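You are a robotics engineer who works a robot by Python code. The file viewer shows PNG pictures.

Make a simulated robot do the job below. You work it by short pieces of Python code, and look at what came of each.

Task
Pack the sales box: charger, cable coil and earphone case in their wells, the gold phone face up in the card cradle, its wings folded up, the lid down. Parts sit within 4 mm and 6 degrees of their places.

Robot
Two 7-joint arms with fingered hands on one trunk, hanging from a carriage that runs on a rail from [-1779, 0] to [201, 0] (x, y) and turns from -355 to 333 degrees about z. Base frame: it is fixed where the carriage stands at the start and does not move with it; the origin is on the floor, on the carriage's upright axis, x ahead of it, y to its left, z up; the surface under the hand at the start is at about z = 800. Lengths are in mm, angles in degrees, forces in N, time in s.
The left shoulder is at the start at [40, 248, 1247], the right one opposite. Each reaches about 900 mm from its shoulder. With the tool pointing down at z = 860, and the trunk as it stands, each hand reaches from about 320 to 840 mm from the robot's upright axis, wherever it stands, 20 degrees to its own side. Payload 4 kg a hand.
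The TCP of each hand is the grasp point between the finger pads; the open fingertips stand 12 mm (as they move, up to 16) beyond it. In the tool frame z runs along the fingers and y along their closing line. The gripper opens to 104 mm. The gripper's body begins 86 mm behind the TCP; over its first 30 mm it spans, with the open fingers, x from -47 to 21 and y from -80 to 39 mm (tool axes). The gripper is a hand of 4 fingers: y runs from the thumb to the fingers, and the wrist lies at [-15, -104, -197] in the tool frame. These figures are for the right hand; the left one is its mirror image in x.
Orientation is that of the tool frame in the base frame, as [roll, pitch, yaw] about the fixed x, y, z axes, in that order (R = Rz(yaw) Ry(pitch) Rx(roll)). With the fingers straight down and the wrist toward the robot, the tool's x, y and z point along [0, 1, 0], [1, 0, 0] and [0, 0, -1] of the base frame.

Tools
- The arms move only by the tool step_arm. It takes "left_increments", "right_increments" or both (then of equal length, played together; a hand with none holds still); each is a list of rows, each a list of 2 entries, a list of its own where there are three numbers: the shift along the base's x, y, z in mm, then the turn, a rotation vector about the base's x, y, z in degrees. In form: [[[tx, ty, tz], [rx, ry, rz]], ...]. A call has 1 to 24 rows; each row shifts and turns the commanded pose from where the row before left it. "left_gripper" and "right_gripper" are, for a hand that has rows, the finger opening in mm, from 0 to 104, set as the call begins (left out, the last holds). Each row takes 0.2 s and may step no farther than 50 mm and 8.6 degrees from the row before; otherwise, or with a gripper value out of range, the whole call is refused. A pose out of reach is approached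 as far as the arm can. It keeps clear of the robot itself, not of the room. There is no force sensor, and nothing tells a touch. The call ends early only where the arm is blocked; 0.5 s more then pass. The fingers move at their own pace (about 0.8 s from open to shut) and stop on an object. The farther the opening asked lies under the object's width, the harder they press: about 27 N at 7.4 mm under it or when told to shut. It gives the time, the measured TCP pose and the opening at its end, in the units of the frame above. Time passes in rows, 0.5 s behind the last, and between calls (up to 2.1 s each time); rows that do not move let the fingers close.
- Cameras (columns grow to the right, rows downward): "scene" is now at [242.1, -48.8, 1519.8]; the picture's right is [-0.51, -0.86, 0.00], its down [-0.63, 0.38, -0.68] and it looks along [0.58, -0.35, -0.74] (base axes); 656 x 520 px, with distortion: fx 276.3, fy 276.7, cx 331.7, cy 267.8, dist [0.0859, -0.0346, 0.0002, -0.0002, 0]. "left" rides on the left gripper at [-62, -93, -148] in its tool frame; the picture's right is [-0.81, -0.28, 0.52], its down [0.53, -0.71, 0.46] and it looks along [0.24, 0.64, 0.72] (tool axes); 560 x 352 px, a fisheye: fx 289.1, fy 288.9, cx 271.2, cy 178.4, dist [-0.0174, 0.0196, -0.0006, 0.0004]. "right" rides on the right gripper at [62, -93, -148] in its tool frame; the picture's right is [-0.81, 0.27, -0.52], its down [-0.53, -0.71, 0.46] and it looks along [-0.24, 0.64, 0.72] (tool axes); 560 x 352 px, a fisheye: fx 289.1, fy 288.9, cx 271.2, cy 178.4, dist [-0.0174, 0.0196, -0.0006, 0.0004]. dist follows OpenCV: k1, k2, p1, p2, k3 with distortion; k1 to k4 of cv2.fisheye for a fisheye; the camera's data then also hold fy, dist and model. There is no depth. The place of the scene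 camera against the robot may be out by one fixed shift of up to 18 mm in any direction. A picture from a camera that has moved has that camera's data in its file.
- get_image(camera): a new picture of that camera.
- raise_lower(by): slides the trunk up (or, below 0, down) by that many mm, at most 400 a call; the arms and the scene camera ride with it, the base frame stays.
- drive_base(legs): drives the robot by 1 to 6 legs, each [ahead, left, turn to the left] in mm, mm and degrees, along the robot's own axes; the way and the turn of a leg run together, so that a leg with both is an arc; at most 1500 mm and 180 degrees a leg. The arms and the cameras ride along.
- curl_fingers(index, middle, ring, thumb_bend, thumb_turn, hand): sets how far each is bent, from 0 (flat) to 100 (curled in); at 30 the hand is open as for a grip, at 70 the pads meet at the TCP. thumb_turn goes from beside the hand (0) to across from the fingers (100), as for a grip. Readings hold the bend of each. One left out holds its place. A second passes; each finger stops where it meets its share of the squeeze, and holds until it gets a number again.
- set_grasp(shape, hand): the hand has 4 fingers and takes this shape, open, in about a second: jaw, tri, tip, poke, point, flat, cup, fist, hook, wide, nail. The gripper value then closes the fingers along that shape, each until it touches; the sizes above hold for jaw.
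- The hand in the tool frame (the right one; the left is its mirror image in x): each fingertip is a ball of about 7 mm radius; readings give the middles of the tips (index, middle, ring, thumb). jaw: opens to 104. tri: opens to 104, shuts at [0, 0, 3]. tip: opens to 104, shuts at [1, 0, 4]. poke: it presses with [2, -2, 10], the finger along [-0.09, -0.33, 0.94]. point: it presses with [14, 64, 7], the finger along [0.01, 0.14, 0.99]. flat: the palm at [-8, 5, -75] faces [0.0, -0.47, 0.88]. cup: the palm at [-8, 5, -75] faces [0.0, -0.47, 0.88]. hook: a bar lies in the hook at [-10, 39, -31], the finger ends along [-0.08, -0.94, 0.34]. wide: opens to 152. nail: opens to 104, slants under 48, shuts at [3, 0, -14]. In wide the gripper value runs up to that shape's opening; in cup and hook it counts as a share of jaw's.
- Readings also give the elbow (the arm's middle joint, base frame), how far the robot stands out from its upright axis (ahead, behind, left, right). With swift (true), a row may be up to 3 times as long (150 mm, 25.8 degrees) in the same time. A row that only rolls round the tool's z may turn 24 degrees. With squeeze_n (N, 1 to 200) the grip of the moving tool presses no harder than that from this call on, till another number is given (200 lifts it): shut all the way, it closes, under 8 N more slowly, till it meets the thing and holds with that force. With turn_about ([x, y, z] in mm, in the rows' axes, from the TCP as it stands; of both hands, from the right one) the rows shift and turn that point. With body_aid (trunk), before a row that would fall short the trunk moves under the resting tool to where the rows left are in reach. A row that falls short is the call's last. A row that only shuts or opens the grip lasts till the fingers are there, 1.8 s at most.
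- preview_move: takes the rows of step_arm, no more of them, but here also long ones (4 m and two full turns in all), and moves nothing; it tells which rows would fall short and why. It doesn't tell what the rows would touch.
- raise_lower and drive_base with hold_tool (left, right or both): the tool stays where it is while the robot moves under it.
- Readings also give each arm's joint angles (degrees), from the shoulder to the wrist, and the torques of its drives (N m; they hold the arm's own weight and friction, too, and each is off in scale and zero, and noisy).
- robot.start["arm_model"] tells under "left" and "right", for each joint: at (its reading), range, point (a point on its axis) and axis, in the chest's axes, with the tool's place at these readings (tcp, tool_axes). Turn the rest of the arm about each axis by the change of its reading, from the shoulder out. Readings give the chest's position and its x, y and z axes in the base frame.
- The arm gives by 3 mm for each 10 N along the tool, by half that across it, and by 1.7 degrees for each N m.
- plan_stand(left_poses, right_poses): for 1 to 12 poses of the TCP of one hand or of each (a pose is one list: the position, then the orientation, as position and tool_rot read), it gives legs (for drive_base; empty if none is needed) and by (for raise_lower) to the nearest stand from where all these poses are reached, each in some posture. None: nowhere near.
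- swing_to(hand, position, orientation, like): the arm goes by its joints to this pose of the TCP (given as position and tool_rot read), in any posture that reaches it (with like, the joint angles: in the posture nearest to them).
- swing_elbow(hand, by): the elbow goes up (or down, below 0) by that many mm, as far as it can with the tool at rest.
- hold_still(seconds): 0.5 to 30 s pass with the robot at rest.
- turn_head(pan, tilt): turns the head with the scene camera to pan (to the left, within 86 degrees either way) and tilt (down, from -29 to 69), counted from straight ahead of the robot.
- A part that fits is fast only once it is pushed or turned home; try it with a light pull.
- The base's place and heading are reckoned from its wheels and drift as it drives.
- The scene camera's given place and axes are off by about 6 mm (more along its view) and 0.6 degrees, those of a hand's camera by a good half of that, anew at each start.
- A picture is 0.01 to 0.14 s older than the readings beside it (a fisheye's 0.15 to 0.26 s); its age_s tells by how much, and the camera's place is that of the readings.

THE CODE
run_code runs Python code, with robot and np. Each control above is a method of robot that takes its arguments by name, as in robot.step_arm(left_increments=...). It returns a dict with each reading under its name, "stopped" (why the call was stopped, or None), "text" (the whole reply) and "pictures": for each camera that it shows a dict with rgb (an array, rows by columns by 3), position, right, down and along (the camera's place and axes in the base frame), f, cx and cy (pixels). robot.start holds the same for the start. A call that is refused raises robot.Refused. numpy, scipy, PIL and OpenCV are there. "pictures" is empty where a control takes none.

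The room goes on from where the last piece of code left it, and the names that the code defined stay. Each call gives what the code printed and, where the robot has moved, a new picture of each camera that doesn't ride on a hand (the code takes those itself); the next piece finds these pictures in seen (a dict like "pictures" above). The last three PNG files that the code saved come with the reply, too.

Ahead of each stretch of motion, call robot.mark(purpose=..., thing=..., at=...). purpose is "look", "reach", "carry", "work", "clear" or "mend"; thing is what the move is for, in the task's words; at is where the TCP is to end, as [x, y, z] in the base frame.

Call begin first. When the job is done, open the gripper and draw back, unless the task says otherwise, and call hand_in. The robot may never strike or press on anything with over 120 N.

Request:
begin()

```text
The code runs in /workdir/runs/start0.
time_s: 0.0
left_position: [457.6, 44.8, 1048.3]
left_tool_rot: [-179.9, 0.0, 90.0]
left_opening: 103.9
left_shape: jaw
left_bend: [30.0, 30.0, 30.0, 30.0, 97.0]
left_fingertips: [[-6.1, 58.1, 2.7], [10.4, 59.3, 4.0], [28.1, 60.6, -0.7], [-0.1, -58.9, 1.0]]
left_joint angles: [21.2, -10.0, -29.7, 125.4, -18.0, -115.0, 19.2]
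left_joint torques: [12.05, -6.32, -0.06, 6.19, -0.21, 0.54, -0.09]
left_elbow: [179.8, 176.6, 958.7]
right_position: [422.0, -379.7, 1117.7]
right_tool_rot: [-179.9, 0.0, 90.0]
right_opening: 103.6
right_shape: jaw
right_bend: [30.0, 30.0, 30.0, 30.0, 97.0]
right_fingertips: [[6.2, 58.3, 3.3], [-11.4, 59.7, 4.3], [-28.3, 59.1, 0.0], [-0.3, -58.7, 2.4]]
right_joint angles: [18.6, 127.8, -20.9, 134.2, 92.4, -36.1, 42.0]
right_joint torques: [4.57, 9.64, 6.87, -3.64, -0.23, 0.61, 0.0]
right_elbow: [8.2, -512.3, 1437.6]
trunk travel left (down, up): [-369.0, 394.0]
robot x, y, heading: [1.9, 1.4, -0.2]
stands out: [534.0, 94.0, 314.0, 593.0]
chest position: [-0.5, 0.5, 1247.8]
chest axes: [[1.0, 0.0, 0.0], [0.0, 1.0, 0.0], [0.0, 0.0, 1.0]]
head pan, tilt: [-30.8, 47.4]
at 0 s; pictures: scene
```

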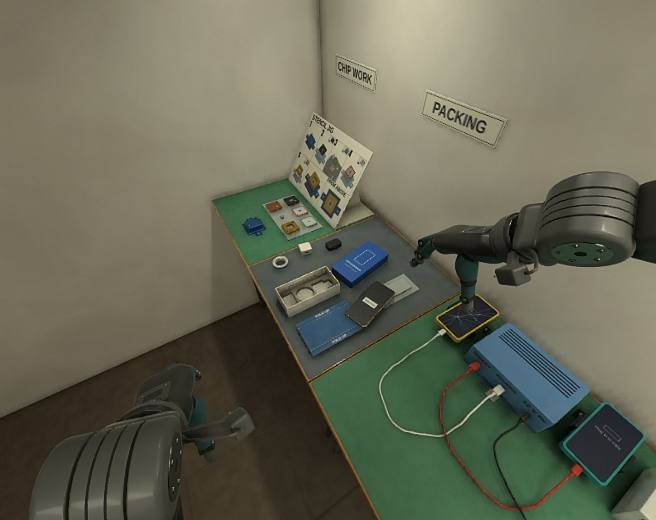

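```python
import numpy as np, cv2, json
from PIL import Image
s=robot.start
for k,v in s.items():
    if k not in('pictures','text'): print(k, v)
p=s['pictures']['scene']
print({k:v for k,v in p.items() if k!='rgb'})
def crop(rgb,box,scale,name):
    im=Image.fromarray(rgb).crop(box); im=im.resize((im.width*scale,im.height*scale),Image.BICUBIC); im.save(name)
crop(p['rgb'],(230,200,470,390),5,'a.png')
```

```text
stopped None
time_s 0.0
left_position [457.6, 44.8, 1048.3]
left_tool_rot [-179.9, 0.0, 90.0]
left_opening 103.9
left_shape jaw
left_bend [30.0, 30.0, 30.0, 30.0, 97.0]
left_fingertips [[-6.1, 58.1, 2.7], [10.4, 59.3, 4.0], [28.1, 60.6, -0.7], [-0.1, -58.9, 1.0]]
left_joint angles [21.2, -10.0, -29.7, 125.4, -18.0, -115.0, 19.2]
left_joint torques [12.05, -6.32, -0.06, 6.19, -0.21, 0.54, -0.09]
left_elbow [179.8, 176.6, 958.7]
right_position [422.0, -379.7, 1117.7]
right_tool_rot [-179.9, 0.0, 90.0]
right_opening 103.6
right_shape jaw
right_bend [30.0, 30.0, 30.0, 30.0, 97.0]
right_fingertips [[6.2, 58.3, 3.3], [-11.4, 59.7, 4.3], [-28.3, 59.1, 0.0], [-0.3, -58.7, 2.4]]
right_joint angles [18.6, 127.8, -20.9, 134.2, 92.4, -36.1, 42.0]
right_joint torques [4.57, 9.64, 6.87, -3.64, -0.23, 0.61, 0.0]
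right_elbow [8.2, -512.3, 1437.6]
trunk travel left (down, up) [-369.0, 394.0]
robot x, y, heading [1.9, 1.4, -0.2]
stands out [534.0, 94.0, 314.0, 593.0]
chest position [-0.5, 0.5, 1247.8]
chest axes [[1.0, 0.0, 0.0], [0.0, 1.0, 0.0], [0.0, 0.0, 1.0]]
head pan, tilt [-30.8, 47.4]
arm_model {'left': {'at': [21.16, -9.97, -29.7, 125.37, -18.01, -115.01, 19.16], 'range': [[-66.0, 170.0], [-23.0, 147.0], [-147.0, 147.0], [2.0, 144.0], [-164.0, 164.0], [-115.0, 115.0], [-172.0, 172.0]], 'point': [[40.0, 176.5, 0.0], [40.0, 248.3, 0.0], [74.6, 231.4, -89.4], [179.3, 177.1, -285.9], [250.4, 130.6, -206.0], [353.1, 59.4, -2.2], [386.2, 59.4, -46.2]], 'axis': [[0.0, -1.0, 0.0], [0.9326, 0.0, 0.3609], [-0.3555, 0.1732, 0.9185], [-0.5163, -0.8555, -0.0385], [-0.4295, 0.2976, -0.8526], [-0.262, -0.9446, -0.1977], [-0.6016, -0.0003, 0.7988]], 'slides': [False, False, False, False, False, False, False], 'tcp': [457.5, 44.5, -199.5], 'tool_axes': [[-0.0002, 1.0, 0.0002], [1.0, 0.0002, -0.0002], [-0.0002, 0.0002, -1.0]]}, 'right': {'at': [18.62, 127.78, -20.89, 134.16, 92.45, -36.06, 42.02], 'range': [[-66.0, 170.0], [-23.0, 147.0], [-147.0, 147.0], [2.0, 144.0], [-164.0, 164.0], [-115.0, 115.0], [-172.0, 172.0]], 'point': [[40.0, -176.5, 0.0], [40.0, -248.3, 0.0], [21.0, -325.2, 56.5], [6.5, -511.4, 189.4], [117.1, -489.3, 159.9], [317.0, -395.1, 68.5], [350.1, -395.1, 24.6]], 'axis': [[0.0, -1.0, 0.0], [-0.9477, 0.0, -0.3193], [-0.1956, -0.7903, 0.5806], [0.1022, 0.5724, 0.8136], [0.836, 0.3939, -0.3821], [0.5343, -0.743, 0.4031], [0.6021, -0.0002, -0.7984]], 'slides': [False, False, False, False, False, False, False], 'tcp': [421.5, -380.1, -128.7], 'tool_axes': [[0.0002, 1.0, -0.0001], [1.0, -0.0002, 0.0003], [0.0003, -0.0001, -1.0]]}}
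{'position': array([ 242.1,  -48.8, 1519.8]), 'right': array([-0.5113, -0.8594,  0.    ]), 'down': array([-0.6329,  0.3766, -0.6765]), 'along': array([ 0.5813, -0.3459, -0.7365]), 'f': 276.3, 'cx': 331.7, 'cy': 267.8, 'fy': 276.7, 'dist': array([ 0.0859, -0.0346,  0.0002, -0.0002,  0.    ]), 'model': 'radial', 'age_s': 0.018}
at 0 s; pictures: a.png
```

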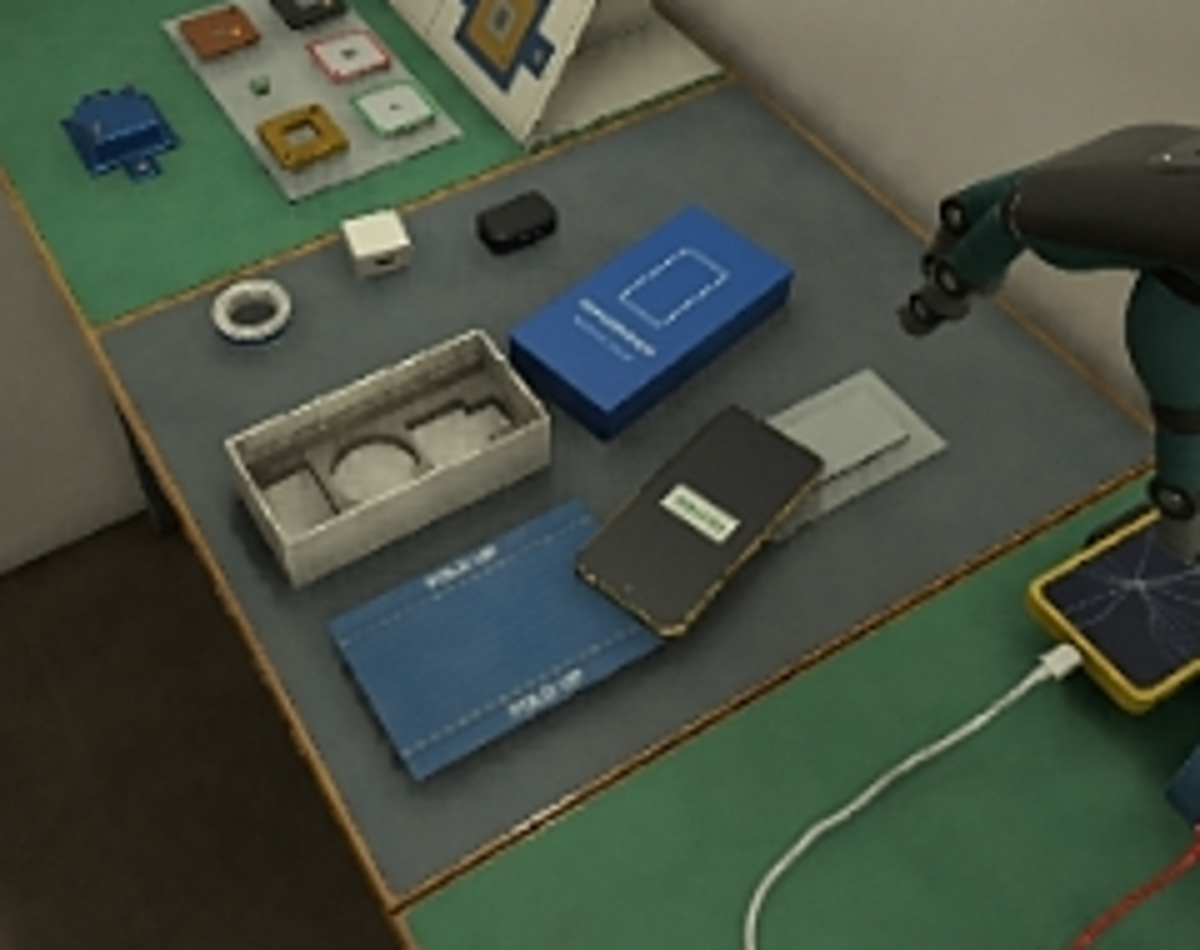

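```python
from scipy.spatial.transform import Rotation as Rot
def ray(p,u,v):
    K=np.array([[p['f'],0,p['cx']],[0,p.get('fy',p['f']),p['cy']],[0,0,1.]])
    pt=np.array([[[u,v]]],float)
    if p['model']=='radial': n=cv2.undistortPoints(pt,K,np.array(p['dist'],float))[0,0]
    else: n=cv2.fisheye.undistortPoints(pt,K,np.array(p['dist'],float)[:4])[0,0]
    d=n[0]*np.array(p['right'])+n[1]*np.array(p['down'])+np.array(p['along'])
    return d/np.linalg.norm(d)
def hit(p,u,v,z):
    d=ray(p,u,v); o=np.array(p['position'],float); return o+d*(z-o[2])/d[2]
def proj(p,P):
    P=np.atleast_2d(np.array(P,float))-np.array(p['position'])
    C=np.stack([P@np.array(p['right']),P@np.array(p['down']),P@np.array(p['along'])],1)
    K=np.array([[p['f'],0,p['cx']],[0,p.get('fy',p['f']),p['cy']],[0,0,1.]])
    if p['model']=='radial': return cv2.projectPoints(C,np.zeros(3),np.zeros(3),K,np.array(p['dist'],float))[0][:,0]
    r=np.hypot(C[:,0],C[:,1]); th=np.arctan2(r,C[:,2]); k=p['dist']
    td=th*(1+k[0]*th**2+k[1]*th**4+k[2]*th**6+k[3]*th**8)
    return np.stack([K[0,0]*td*C[:,0]/np.maximum(r,1e-9)+K[0,2],K[1,1]*td*C[:,1]/np.maximum(r,1e-9)+K[1,2]],1)
np.set_printoptions(precision=1,suppress=True,linewidth=150)
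S0=p
def c5(x,y): return (230+(x+.5)/5-.5,200+(y+.5)/5-.5)
for n,(x,y,z) in dict(coil=(252,310,810),chg=(377,233,825),case=(517,215,820),b1=(226,441,850),b2=(478,328,850),b3=(550,417,850),b4=(288,545,850),b4b=(295,586,800),l1=(510,335,825),l2=(695,205,825),l3=(795,272,825),l4=(603,413,825),c1=(329,624,800),c2=(580,500,800),c4=(418,780,800),p1=(732,404,820),p2=(826,462,820),p3=(675,637,820),p4=(574,567,820),t1=(95,330,800),t2=(395,910,800),t3=(730,78,800),t4=(1160,455,800),g1=(868,368,800),g2=(946,443,800)).items():
    print(n,hit(p,*c5(x,y),z))
r=robot.get_image(camera='right'); R0=r['pictures']['right']; Image.fromarray(R0['rgb']).resize((1120,704),Image.BICUBIC).save('r.png')
r=robot.get_image(camera='left'); L0=r['pictures']['left']; Image.fromarray(L0['rgb']).resize((1120,704),Image.BICUBIC).save('l.png')
print({k:v for k,v in R0.items() if k!='rgb'})
print(r['text'])
```

```text
coil [ 921.8 -239.7  810. ]
chg [ 933.1 -345.8  825. ]
case [ 902.1 -447.2  820. ]
b1 [ 788.6 -170.4  850. ]
b2 [ 791.8 -350.8  850. ]
b3 [ 702.6 -351.6  850. ]
b4 [ 699.2 -171.2  850. ]
b4b [ 704.  -171.7  800. ]
l1 [ 795.5 -377.7  825. ]
l2 [ 838.5 -564.5  825. ]
l3 [ 744.1 -583.5  825. ]
l4 [ 705.  -394.4  825. ]
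c1 [ 669.7 -178.   800. ]
c2 [ 669.1 -354.6  800. ]
c4 [ 557.6 -178.   800. ]
p1 [ 671.5 -474.1  820. ]
p2 [ 602.9 -496.2  820. ]
p3 [ 548.9 -340.9  820. ]
p4 [ 617.9 -316.5  820. ]
t1 [ 969.6 -139.7  800. ]
t2 [ 503.2 -135.9  800. ]
t3 [ 975.7 -703.   800. ]
t4 [ 509.3 -697.1  800. ]
g1 [ 662.1 -586.3  800. ]
g2 [ 585.7 -586.4  800. ]
{'position': array([ 328.7, -317.4, 1266.8]), 'right': array([ 0.3, -0.8,  0.5]), 'down': array([-0.7, -0.5, -0.5]), 'along': array([ 0.6, -0.2, -0.7]), 'f': 289.1, 'cx': 271.2, 'cy': 178.4, 'fy': 288.9, 'dist': array([-0.,  0., -0.,  0.]), 'model': 'fisheye', 'age_s': 0.169}
taken
at 0 s; pictures: r.png, l.png
```

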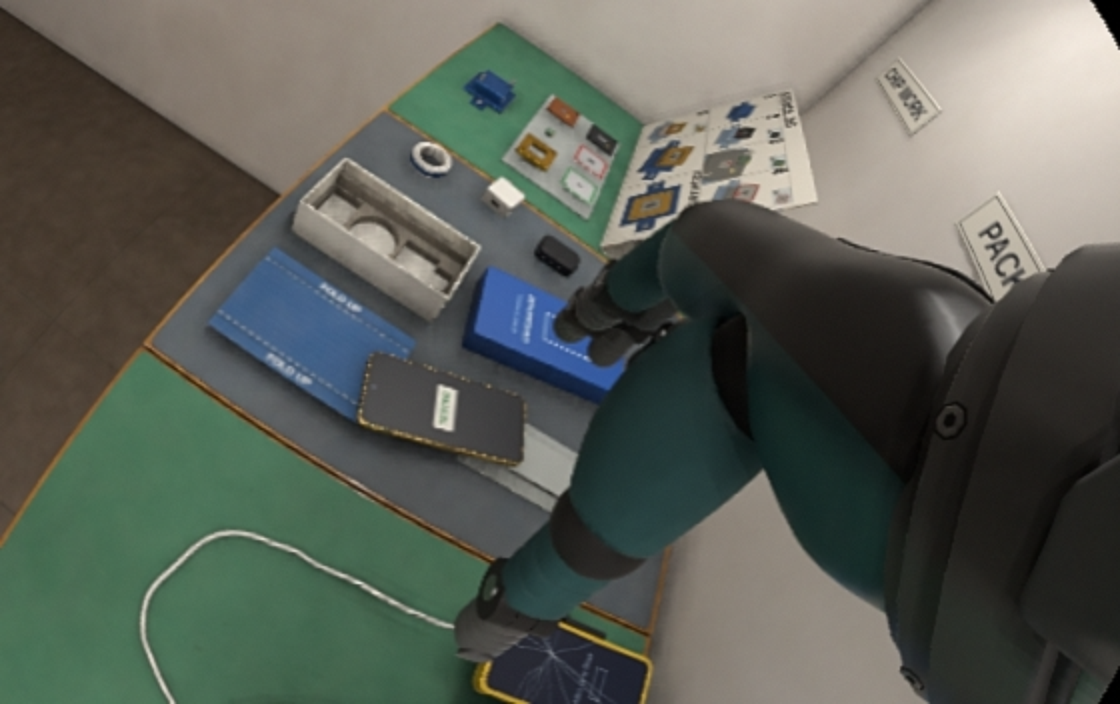

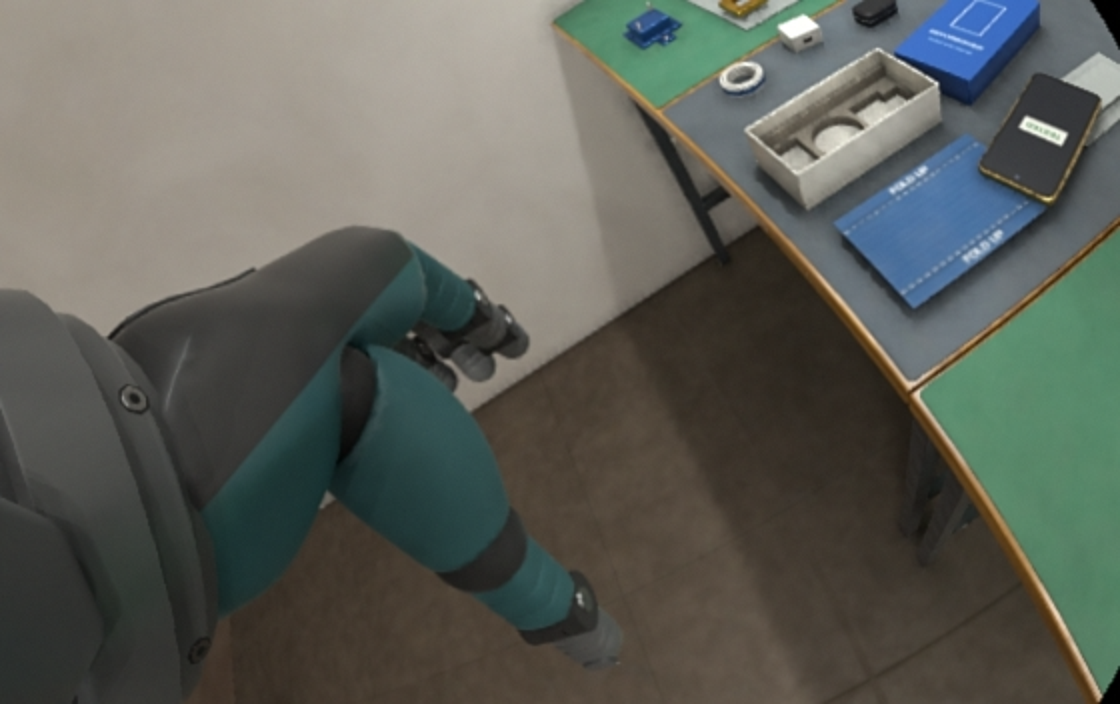

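```python
np.set_printoptions(precision=2,suppress=True,linewidth=150)
crop(R0['rgb'],(90,60,330,270),5,'a.png')
crop(L0['rgb'],(350,0,560,170),6,'b.png')
```

```text
at 0 s; pictures: a.png, b.png
```

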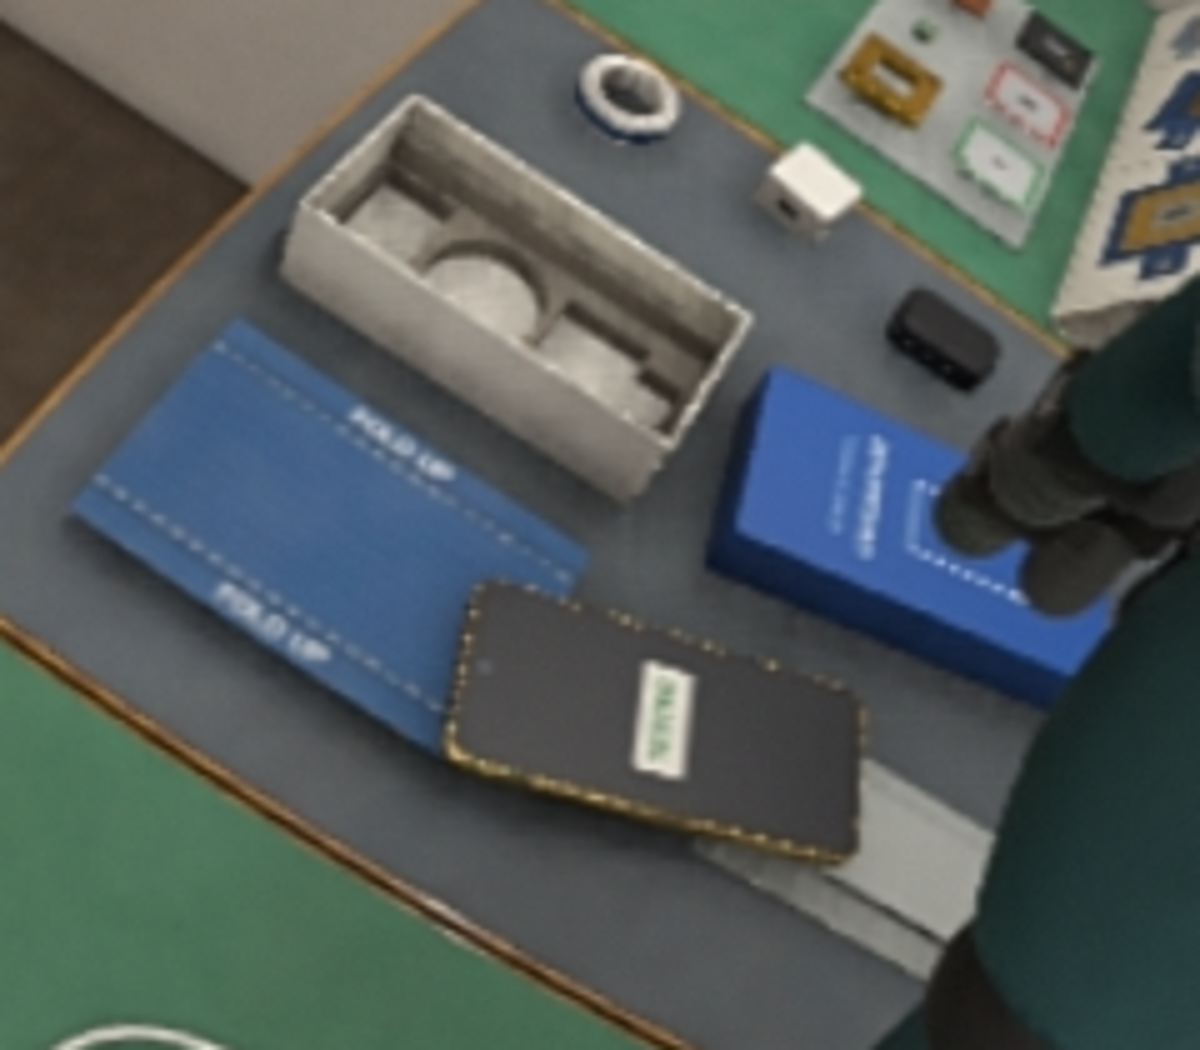

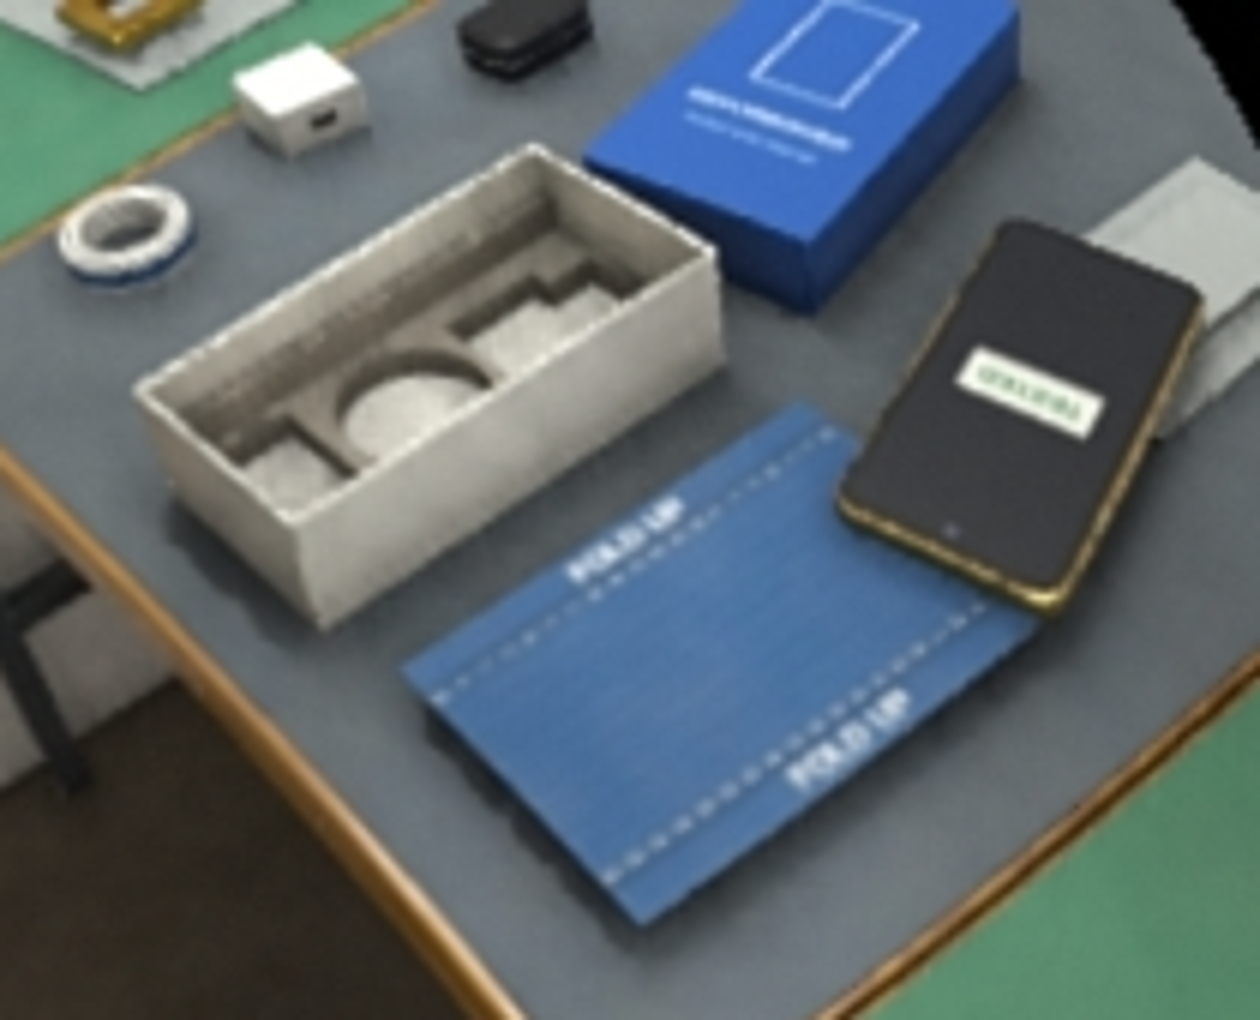

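```python
def tri(obs):
    A=np.zeros((3,3));b=np.zeros(3);rs=[]
    for p,(u,v) in obs:
        d=ray(p,u,v);o=np.array(p['position'],float);M=np.eye(3)-np.outer(d,d);A+=M;b+=M@o;rs.append((M,o))
    X=np.linalg.solve(A,b); return X,np.array([np.linalg.norm(M@(X-o)) for M,o in rs])
def cc(x0,y0,s): return lambda x,y:(x0+(x+.5)/s-.5,y0+(y+.5)/s-.5)
cR=cc(90,60,5);cL=cc(350,0,6)
pts=dict(b1=((226,441),(416,96),(135,388)),b2=((478,328),(752,316),(535,144)),b3=((550,417),(672,447),(716,251)),b4=((288,545),(301,204),(293,523)),b4b=((295,586),(279,270),(322,632)),b3b=((550,462),(627,503),(724,360)),
c1=((329,624),(238,318),(401,667)),c2=((580,500),(592,553),(803,400)),c4=((418,780),(71,511),(642,925)),l1=((510,335),(775,366),(583,160)),l4=((603,413),(733,527),(808,243)),l4b=((605,440),(706,565),(808,315)),
p1=((732,404),(868,692),(1005,215)),p2=((826,462),(858,862),(1208,295)),p3=((675,637),(443,755),(1058,603)),p4=((574,567),(476,578),(832,500)),lab=((700,513),(664,720),(1029,393)),
coil=((252,307),(629,92),(125,226)),chg=((377,233),(815,183),(297,80)),case=((517,213),(945,330),(525,15)))
for n,(a,b,c) in pts.items():
    print(n,*tri([(S0,c5(*a)),(R0,cR(*b)),(L0,cL(*c))]),'| RL',*tri([(R0,cR(*b)),(L0,cL(*c))]))
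print(tri([(S0,c5(395,910)),(R0,(147/2,346/2)),(L0,(912/2,393/2))]))
print(tri([(S0,c5(95,330)),(R0,(387/2,110/2)),(L0,(660/2,111/2))]))
```

```text
b1 [ 796.39 -170.44  834.28] [4.53 3.31 6.33] | RL [ 792.96 -169.16  834.71] [4.45 4.45]
b2 [ 798.35 -352.24  833.34] [6.98 4.34 7.85] | RL [ 792.82 -348.56  834.43] [5.1 5.1]
b3 [ 708.14 -351.64  834.15] [7.18 4.13 6.76] | RL [ 705.33 -348.03  833.76] [4.17 4.17]
b4 [ 704.32 -170.28  837.44] [4.06 2.98 5.44] | RL [ 703.2  -168.71  836.54] [3.86 3.86]
b4b [ 704.74 -169.21  792.54] [4.84 4.26 7.51] | RL [ 703.63 -167.39  791.17] [5.59 5.59]
b3b [ 705.88 -350.26  790.98] [7.54 4.31 6.9 ] | RL [ 704.12 -346.66  789.86] [4.25 4.25]
c1 [ 664.22 -173.82  805.4 ] [3.59 3.12 5.14] | RL [ 664.12 -172.24  803.85] [3.82 3.82]
c2 [ 665.55 -347.08  801.51] [6.4  4.36 6.22] | RL [ 665.07 -344.03  800.06] [4.23 4.23]
c4 [ 553.99 -173.69  805.31] [3.45 2.65 4.37] | RL [ 554.35 -172.    803.17] [3.08 3.08]
l1 [ 797.53 -374.49  815.66] [7.3  5.01 7.54] | RL [ 794.17 -370.46  815.71] [5.14 5.14]
l4 [ 702.96 -390.43  819.7 ] [6.76 3.87 6.66] | RL [ 699.55 -386.79  819.93] [4.13 4.13]
l4b [ 705.21 -393.38  786.48] [7.94 4.39 6.64] | RL [ 702.75 -389.24  785.93] [3.86 3.86]
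p1 [ 680.31 -476.45  801.7 ] [7.49 5.63 6.43] | RL [ 678.78 -471.65  801.72] [4.61 4.61]
p2 [ 608.27 -498.78  801.2 ] [8.14 5.11 6.56] | RL [ 605.61 -493.23  801.71] [4.02 4.02]
p3 [ 550.53 -336.23  813.45] [6.86 3.85 5.1 ] | RL [ 550.92 -333.03  811.31] [2.74 2.74]
p4 [ 620.84 -313.28  811.63] [6.04 3.44 4.86] | RL [ 621.22 -310.51  809.65] [2.79 2.79]
lab [ 615.11 -402.8   806.71] [7.5  4.35 5.93] | RL [ 613.92 -398.9   805.65] [3.46 3.46]
coil [ 923.98 -238.24  801.6 ] [7.24 4.31 8.15] | RL [ 916.11 -235.6   803.55] [5.17 5.17]
chg [ 942.69 -346.53  806.3 ] [8.19 4.94 7.87] | RL [ 934.24 -341.95  808.33] [4.79 4.79]
case [ 907.22 -446.19  804.21] [11.13  6.51  9.03] | RL [ 895.82 -438.2   807.42] [4.86 4.86]
(array([ 507.46, -135.38,  787.16]), array([2.07, 4.77, 5.5 ]))
(array([ 986.53, -139.66,  776.65]), array([5.32, 5.1 , 8.73]))
at 0 s; pictures: none, as the robot has not moved
```

```python
poses=[[935,-343,805,180,0,90],[920,-238,800,180,0,90],[900,-442,800,180,0,90],[750,-260,810,180,0,90],[750,-260,810,180,0,180],[750,-200,810,180,0,180],[750,-480,820,180,0,100],[610,-400,810,180,0,110],[610,-260,810,180,0,90],[935,-343,805,180,0,180]]
try:
    r=robot.plan_stand(right_poses=poses); print(r['text'])
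except Exception as e: print(e)
try:
    r=robot.plan_stand(right_poses=poses[:9]); print(r['text'])
except Exception as e: print(e)
try:
    r=robot.plan_stand(right_poses=poses[:9],left_poses=[[750,-260,840,180,0,0],[610,-260,810,180,0,90],[610,-200,810,180,0,0]]); print(r['text'])
except Exception as e: print(e)
print([m for m in dir(robot) if not m.startswith('_')])
import time
```

```text
legs: None
by: None
legs: [[198.3, 0.0, 0.0], [0.0, 0.0, 30.0]]
by: 0.0
legs: None
by: None
['Refused', 'start']
at 0 s; pictures: scene
```

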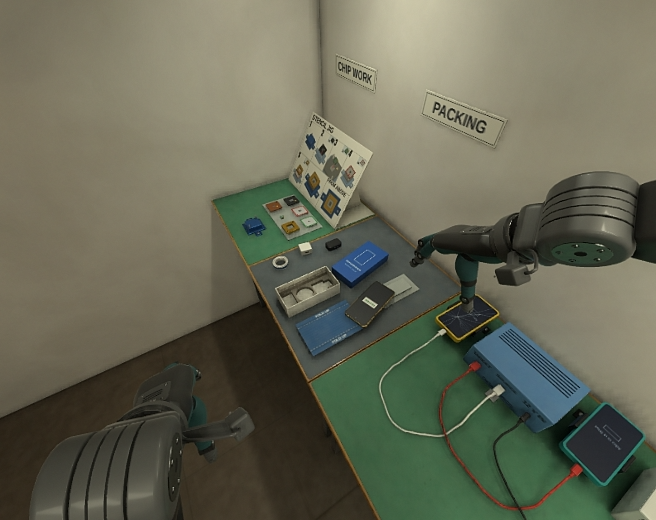

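```python
from scipy.optimize import least_squares
AM=robot.start['arm_model']
def fk(hand,q,full=False):
    m=AM[hand]; R=np.eye(3); t=np.zeros(3); pts=[]
    for i in range(7):
        a=np.array(m['axis'][i]);a=a/np.linalg.norm(a); pnt=np.array(m['point'][i]); pts.append(R@pnt+t)
        Ri=Rot.from_rotvec(a*np.radians(q[i]-m['at'][i])).as_matrix()
        t=R@(pnt-Ri@pnt)+t; R=R@Ri
    P=R@np.array(m['tcp'])+t; Rt=R@np.array(m['tool_axes']).T
    return (P,Rt,np.array(pts)) if full else (P,Rt)
def RPY(o): return Rot.from_euler('xyz',o,degrees=True).as_matrix()
def ik(hand,P,Rm,stand,q0=None,n=6,seed=0,wm=0.02):
    x,hd,cz=stand; Rc=Rot.from_euler('z',hd,degrees=True).as_matrix()
    Pc=Rc.T@(np.array(P,float)-[x,0,cz]); Rmc=Rc.T@Rm
    rg=np.array(AM[hand]['range']); mid=rg.mean(1); half=(rg[:,1]-rg[:,0])/2
    rng=np.random.default_rng(seed); out=[]
    def f(q):
        p_,R_=fk(hand,q); return np.r_[p_-Pc,300*Rot.from_matrix(R_@Rmc.T).as_rotvec(),wm*10*((q-mid)/half)**3]
    for k in range(n):
        qs=np.clip(q0,rg[:,0]+.1,rg[:,1]-.1) if (q0 is not None and k==0) else mid+half*rng.uniform(-.8,.8,7)
        s_=least_squares(f,qs,bounds=(rg[:,0],rg[:,1]),max_nfev=60)
        e=np.linalg.norm(s_.fun[:6]); out.append((e,np.min(np.minimum(s_.x-rg[:,0],rg[:,1]-s_.x)),s_.x))
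    out.sort(key=lambda a:(round(a[0]/2),-a[1])); return out[0]
P_,R_,pp=fk('right',AM['right']['at'],True); print(np.linalg.norm(pp[3]-pp[1]),np.linalg.norm(pp[5]-pp[3]))
t0=time.time()
for st in [(200,0,1248),(200,0,1130),(200,15,1130),(200,30,1130)]:
    print(st)
    for ps in poses:
        e,m,q=ik('right',ps[:3],RPY(ps[3:]),st,AM['right']['at'],n=3); print('  ',ps,round(e,1),round(m),q.round())
print(time.time()-t0)
```

```text
325.90829998636116 352.9203167855316
(200, 0, 1248)
   [935, -343, 805, 180, 0, 90] 0.0 43 [ 52.  28. -48.  45.  46. -44.  11.]
   [920, -238, 800, 180, 0, 90] 0.0 45 [ 47.  22. -47.  55.  30. -50.  26.]
   [900, -442, 800, 180, 0, 90] 0.0 45 [ 49.  39. -49.  47.  59. -41.   1.]
   [750, -260, 810, 180, 0, 90] 0.0 42 [ 66.  57. -98. 102.  30. -48.  73.]
   [750, -260, 810, 180, 0, 180] 0.0 51 [ 54.  47. -72.  70. 108. -64. -82.]
   [750, -200, 810, 180, 0, 180] 0.0 50 [ 49.  41. -63.  73.  98. -65. -74.]
   [750, -480, 820, 180, 0, 100] 0.0 59 [ 21.  67. -38.  85.  70. -37.  -1.]
   [610, -400, 810, 180, 0, 110] 0.0 30 [ 18.  89. -58. 114.  47. -19.  31.]
   [610, -260, 810, 180, 0, 90] 0.0 17 [ 14.  67. -53. 127.  14. -59.  69.]
   [935, -343, 805, 180, 0, 180] 79.4 8 [  73.   19. -116.   10.  -25.   71.   67.]
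(200, 0, 1130)
   [935, -343, 805, 180, 0, 90] 0.0 32 [  91.   40. -115.   61.   83.  -35.   31.]
   [920, -238, 800, 180, 0, 90] 0.0 26 [  95.   33. -121.   69.   72.  -37.   54.]
   [900, -442, 800, 180, 0, 90] 0.0 55 [ 47.  41. -31.  63.  48. -60.   3.]
   [750, -260, 810, 180, 0, 90] 0.0 31 [  92.   62. -112.  113.   46.  -53.   71.]
   [750, -260, 810, 180, 0, 180] 0.0 20 [ 101.   50. -127.   82.  -36.   53.   94.]
   [750, -200, 810, 180, 0, 180] 0.0 23 [ 100.   45. -124.   84.  -39.   49.  101.]
   [750, -480, 820, 180, 0, 100] 0.0 49 [ 22.  75. -28.  95.  74. -49.   3.]
   [610, -400, 810, 180, 0, 110] 0.0 18 [ 14. 105. -45. 126.  70. -21.  22.]
   [610, -260, 810, 180, 0, 90] 0.0 5 [ 67.  80. -92. 139.  32. -63.  75.]
   [935, -343, 805, 180, 0, 180] 55.8 8 [  82.   20. -118.   10.  -25.   81.   73.]
(200, 15, 1130)
   [935, -343, 805, 180, 0, 90] 0.0 52 [ 30.  54. -21.  80.  45. -63.  21.]
   [920, -238, 800, 180, 0, 90] 0.0 49 [ 37.  52. -36.  88.  38. -66.  38.]
   [900, -442, 800, 180, 0, 90] 0.0 64 [ 20.  70. -21.  80.  62. -51.  16.]
   [750, -260, 810, 180, 0, 90] 0.0 19 [ 48.  87. -68. 125.  40. -56.  70.]
   [750, -260, 810, 180, 0, 180] 0.0 35 [  93.   80. -112.   96.  -53.   56.  104.]
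   [750, -200, 810, 180, 0, 180] 0.0 25 [ 101.   73. -122.  100.  -53.   49.  110.]
   [750, -480, 820, 180, 0, 100] 0.0 37 [ 27. 110. -61. 105. 100. -18.   3.]
   [610, -400, 810, 180, 0, 110] 0.0 12 [ 31. 126. -78. 132.  45.  -5.  48.]
   [610, -260, 810, 180, 0, 90] 25.1 0 [ 67. 102. -99. 144.  29. -55.  79.]
   [935, -343, 805, 180, 0, 180] 12.7 8 [  80.   38. -116.   10.  -24.   86.   71.]
(200, 30, 1130)
   [935, -343, 805, 180, 0, 90] 0.0 47 [  6. 100. -35.  92.  69. -30.  48.]
   [920, -238, 800, 180, 0, 90] 0.0 43 [ 53.  88. -72. 101.  51. -47.  61.]
   [900, -442, 800, 180, 0, 90] 0.0 39 [ 19. 108. -60.  89.  92. -17.  26.]
   [750, -260, 810, 180, 0, 90] 0.0 10 [ 52. 113. -84. 134.  35. -45.  83.]
   [750, -260, 810, 180, 0, 180] 0.0 38 [  79.  106. -100.  106.  -54.   55.  101.]
   [750, -200, 810, 180, 0, 180] 0.0 34 [  88.  101. -108.  110.  -61.   52.  112.]
   [750, -480, 820, 180, 0, 100] 0.0 26 [ 144.   40.  112.  108.  -81.  -47. -136.]
   [610, -400, 810, 180, 0, 110] 0.0 8 [ 136.   35.  107.  134.  -73.  -67. -164.]
   [610, -260, 810, 180, 0, 90] 55.5 0 [  71.  129. -113.  144.   27.  -39.   75.]
   [935, -343, 805, 180, 0, 180] 0.0 36 [  84.   72. -111.   41.  -32.   78.   75.]
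38.68318963050842
at 0 s; pictures: none, as the robot has not moved
```

```python
robot.mark(purpose='reach',thing='charger',at=[620,-380,1118])
r=robot.drive_base(legs=[[197,0,0]]); print(r['text'])
r=robot.turn_head(pan=-30,tilt=62); print(r['text'])
PICS={'S0':S0,'R0':R0,'L0':L0}
def snap(cam,name,save=None,scale=2):
    r=robot.get_image(camera=cam); p=r['pictures'][cam]; PICS[name]=p
    if save: Image.fromarray(p['rgb']).resize((p['rgb'].shape[1]*scale,p['rgb'].shape[0]*scale),Image.BICUBIC).save(save)
    return p
S1=snap('scene','S1'); R1=snap('right','R1','r.png'); L1=snap('left','L1','l.png')
```

```text
time_s: 2.0
left_position: [655.7, 47.0, 1046.5]
left_tool_rot: [180.0, 0.1, 90.2]
left_opening: 103.9
left_shape: jaw
left_bend: [30.0, 30.0, 30.0, 30.0, 97.0]
left_fingertips: [[-6.1, 58.1, 2.7], [10.4, 59.3, 4.0], [28.1, 60.6, -0.7], [-0.1, -58.9, 1.0]]
left_joint angles: [21.2, -10.0, -29.7, 125.4, -18.0, -115.0, 19.2]
left_joint torques: [11.94, -6.2, -0.08, 6.04, -0.26, 0.6, -0.06]
left_elbow: [378.2, 178.1, 963.4]
right_position: [619.7, -379.5, 1117.5]
right_tool_rot: [180.0, 0.0, 90.3]
right_opening: 103.7
right_shape: jaw
right_bend: [30.0, 30.0, 30.0, 30.0, 97.0]
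right_fingertips: [[6.2, 58.3, 3.3], [-11.4, 59.7, 4.3], [-28.3, 59.1, 0.0], [-0.3, -58.7, 2.4]]
right_joint angles: [18.6, 127.8, -20.9, 134.2, 92.5, -36.1, 42.0]
right_joint torques: [4.5, 10.39, 6.78, -3.58, -0.28, 0.65, 0.02]
right_elbow: [207.1, -509.5, 1434.0]
trunk travel left (down, up): [-369.0, 394.0]
robot x, y, heading: [197.7, 1.1, 0.2]
stands out: [533.0, 94.0, 314.0, 593.0]
chest position: [198.2, 0.5, 1247.4]
chest axes: [[1.0, 0.003, -0.0003], [-0.003, 1.0, 0.0], [0.0003, 0.0, 1.0]]
head pan, tilt: [-30.8, 47.4]
time_s: 3.2
left_position: [657.1, 46.8, 1047.7]
left_tool_rot: [180.0, 0.1, 90.2]
left_opening: 103.9
left_shape: jaw
left_bend: [30.0, 30.0, 30.0, 30.0, 97.0]
left_fingertips: [[-6.1, 58.1, 2.7], [10.4, 59.3, 4.0], [28.1, 60.6, -0.7], [-0.1, -58.9, 1.0]]
left_joint angles: [21.2, -10.0, -29.7, 125.4, -18.0, -115.0, 19.2]
left_joint torques: [11.99, -6.52, -0.18, 6.14, -0.21, 0.55, -0.1]
left_elbow: [378.2, 178.1, 963.4]
right_position: [620.8, -377.8, 1118.1]
right_tool_rot: [180.0, 0.0, 90.3]
right_opening: 103.7
right_shape: jaw
right_bend: [30.0, 30.0, 30.0, 30.0, 97.0]
right_fingertips: [[6.2, 58.3, 3.3], [-11.4, 59.7, 4.3], [-28.3, 59.1, 0.0], [-0.3, -58.7, 2.4]]
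right_joint angles: [18.6, 127.8, -20.9, 134.2, 92.4, -36.1, 42.0]
right_joint torques: [4.49, 9.99, 6.91, -3.71, -0.24, 0.61, 0.01]
right_elbow: [207.3, -509.5, 1435.3]
trunk travel left (down, up): [-369.0, 394.0]
robot x, y, heading: [198.0, 1.1, 0.2]
stands out: [534.0, 94.0, 314.0, 593.0]
chest position: [198.2, 0.4, 1247.6]
chest axes: [[1.0, 0.003, 0.0], [-0.003, 1.0, 0.0], [0.0, 0.0, 1.0]]
head pan, tilt: [-30.0, 62.0]
at 3 s; pictures: scene, r.png, l.png
```

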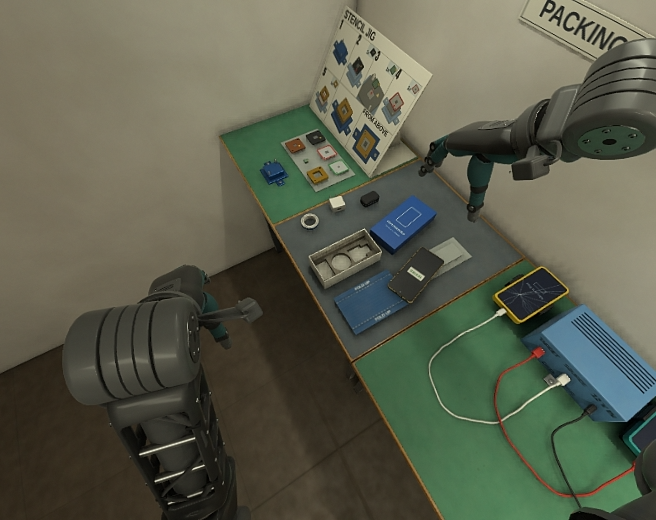

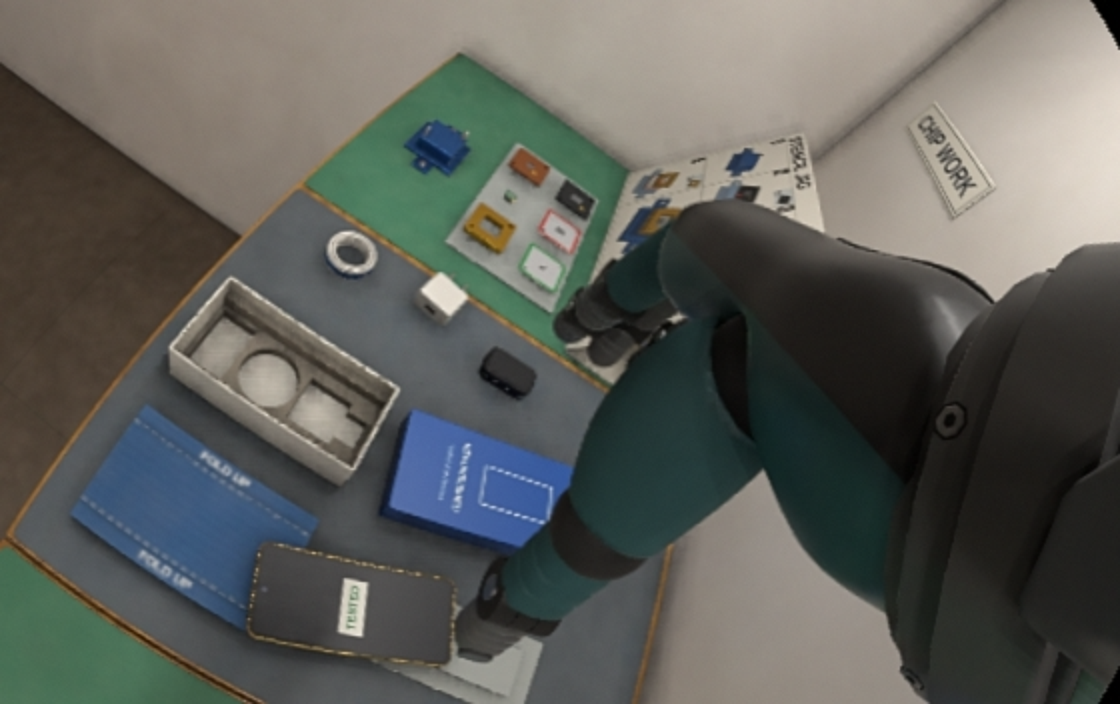

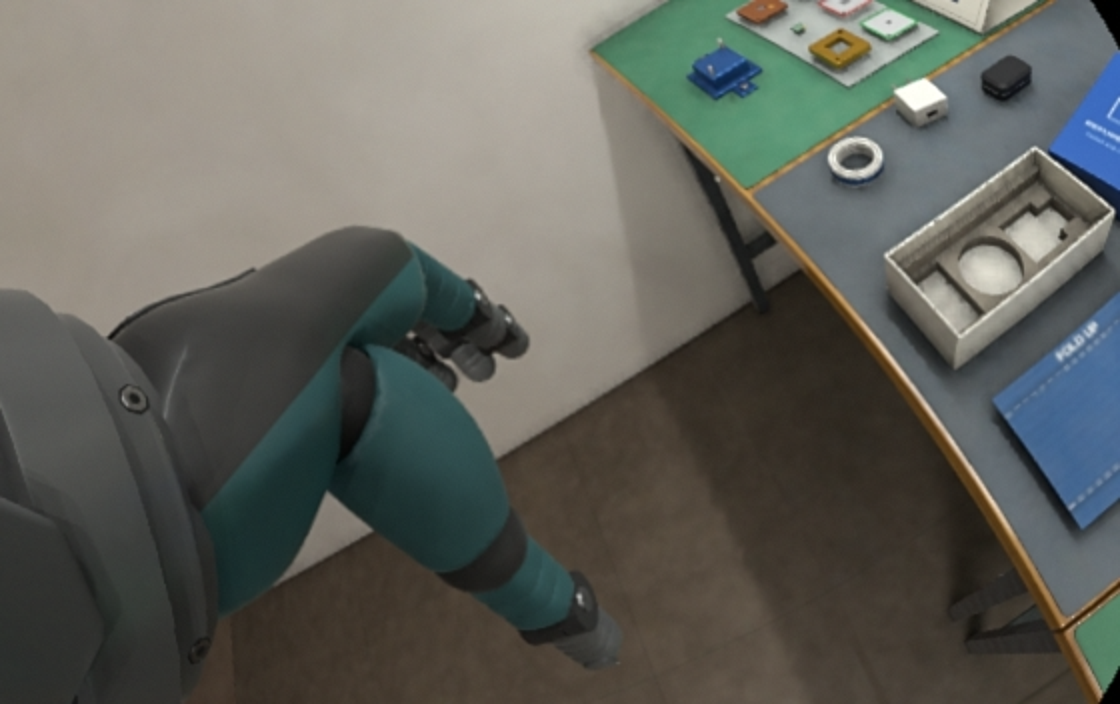

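```python
crop(R1['rgb'],(70,100,280,260),6,'a.png')
crop(L1['rgb'],(400,15,560,195),6,'b.png')
crop(S1['rgb'],(290,180,480,345),6,'c.png')
```

```text
at 3 s; pictures: a.png, b.png, c.png
```

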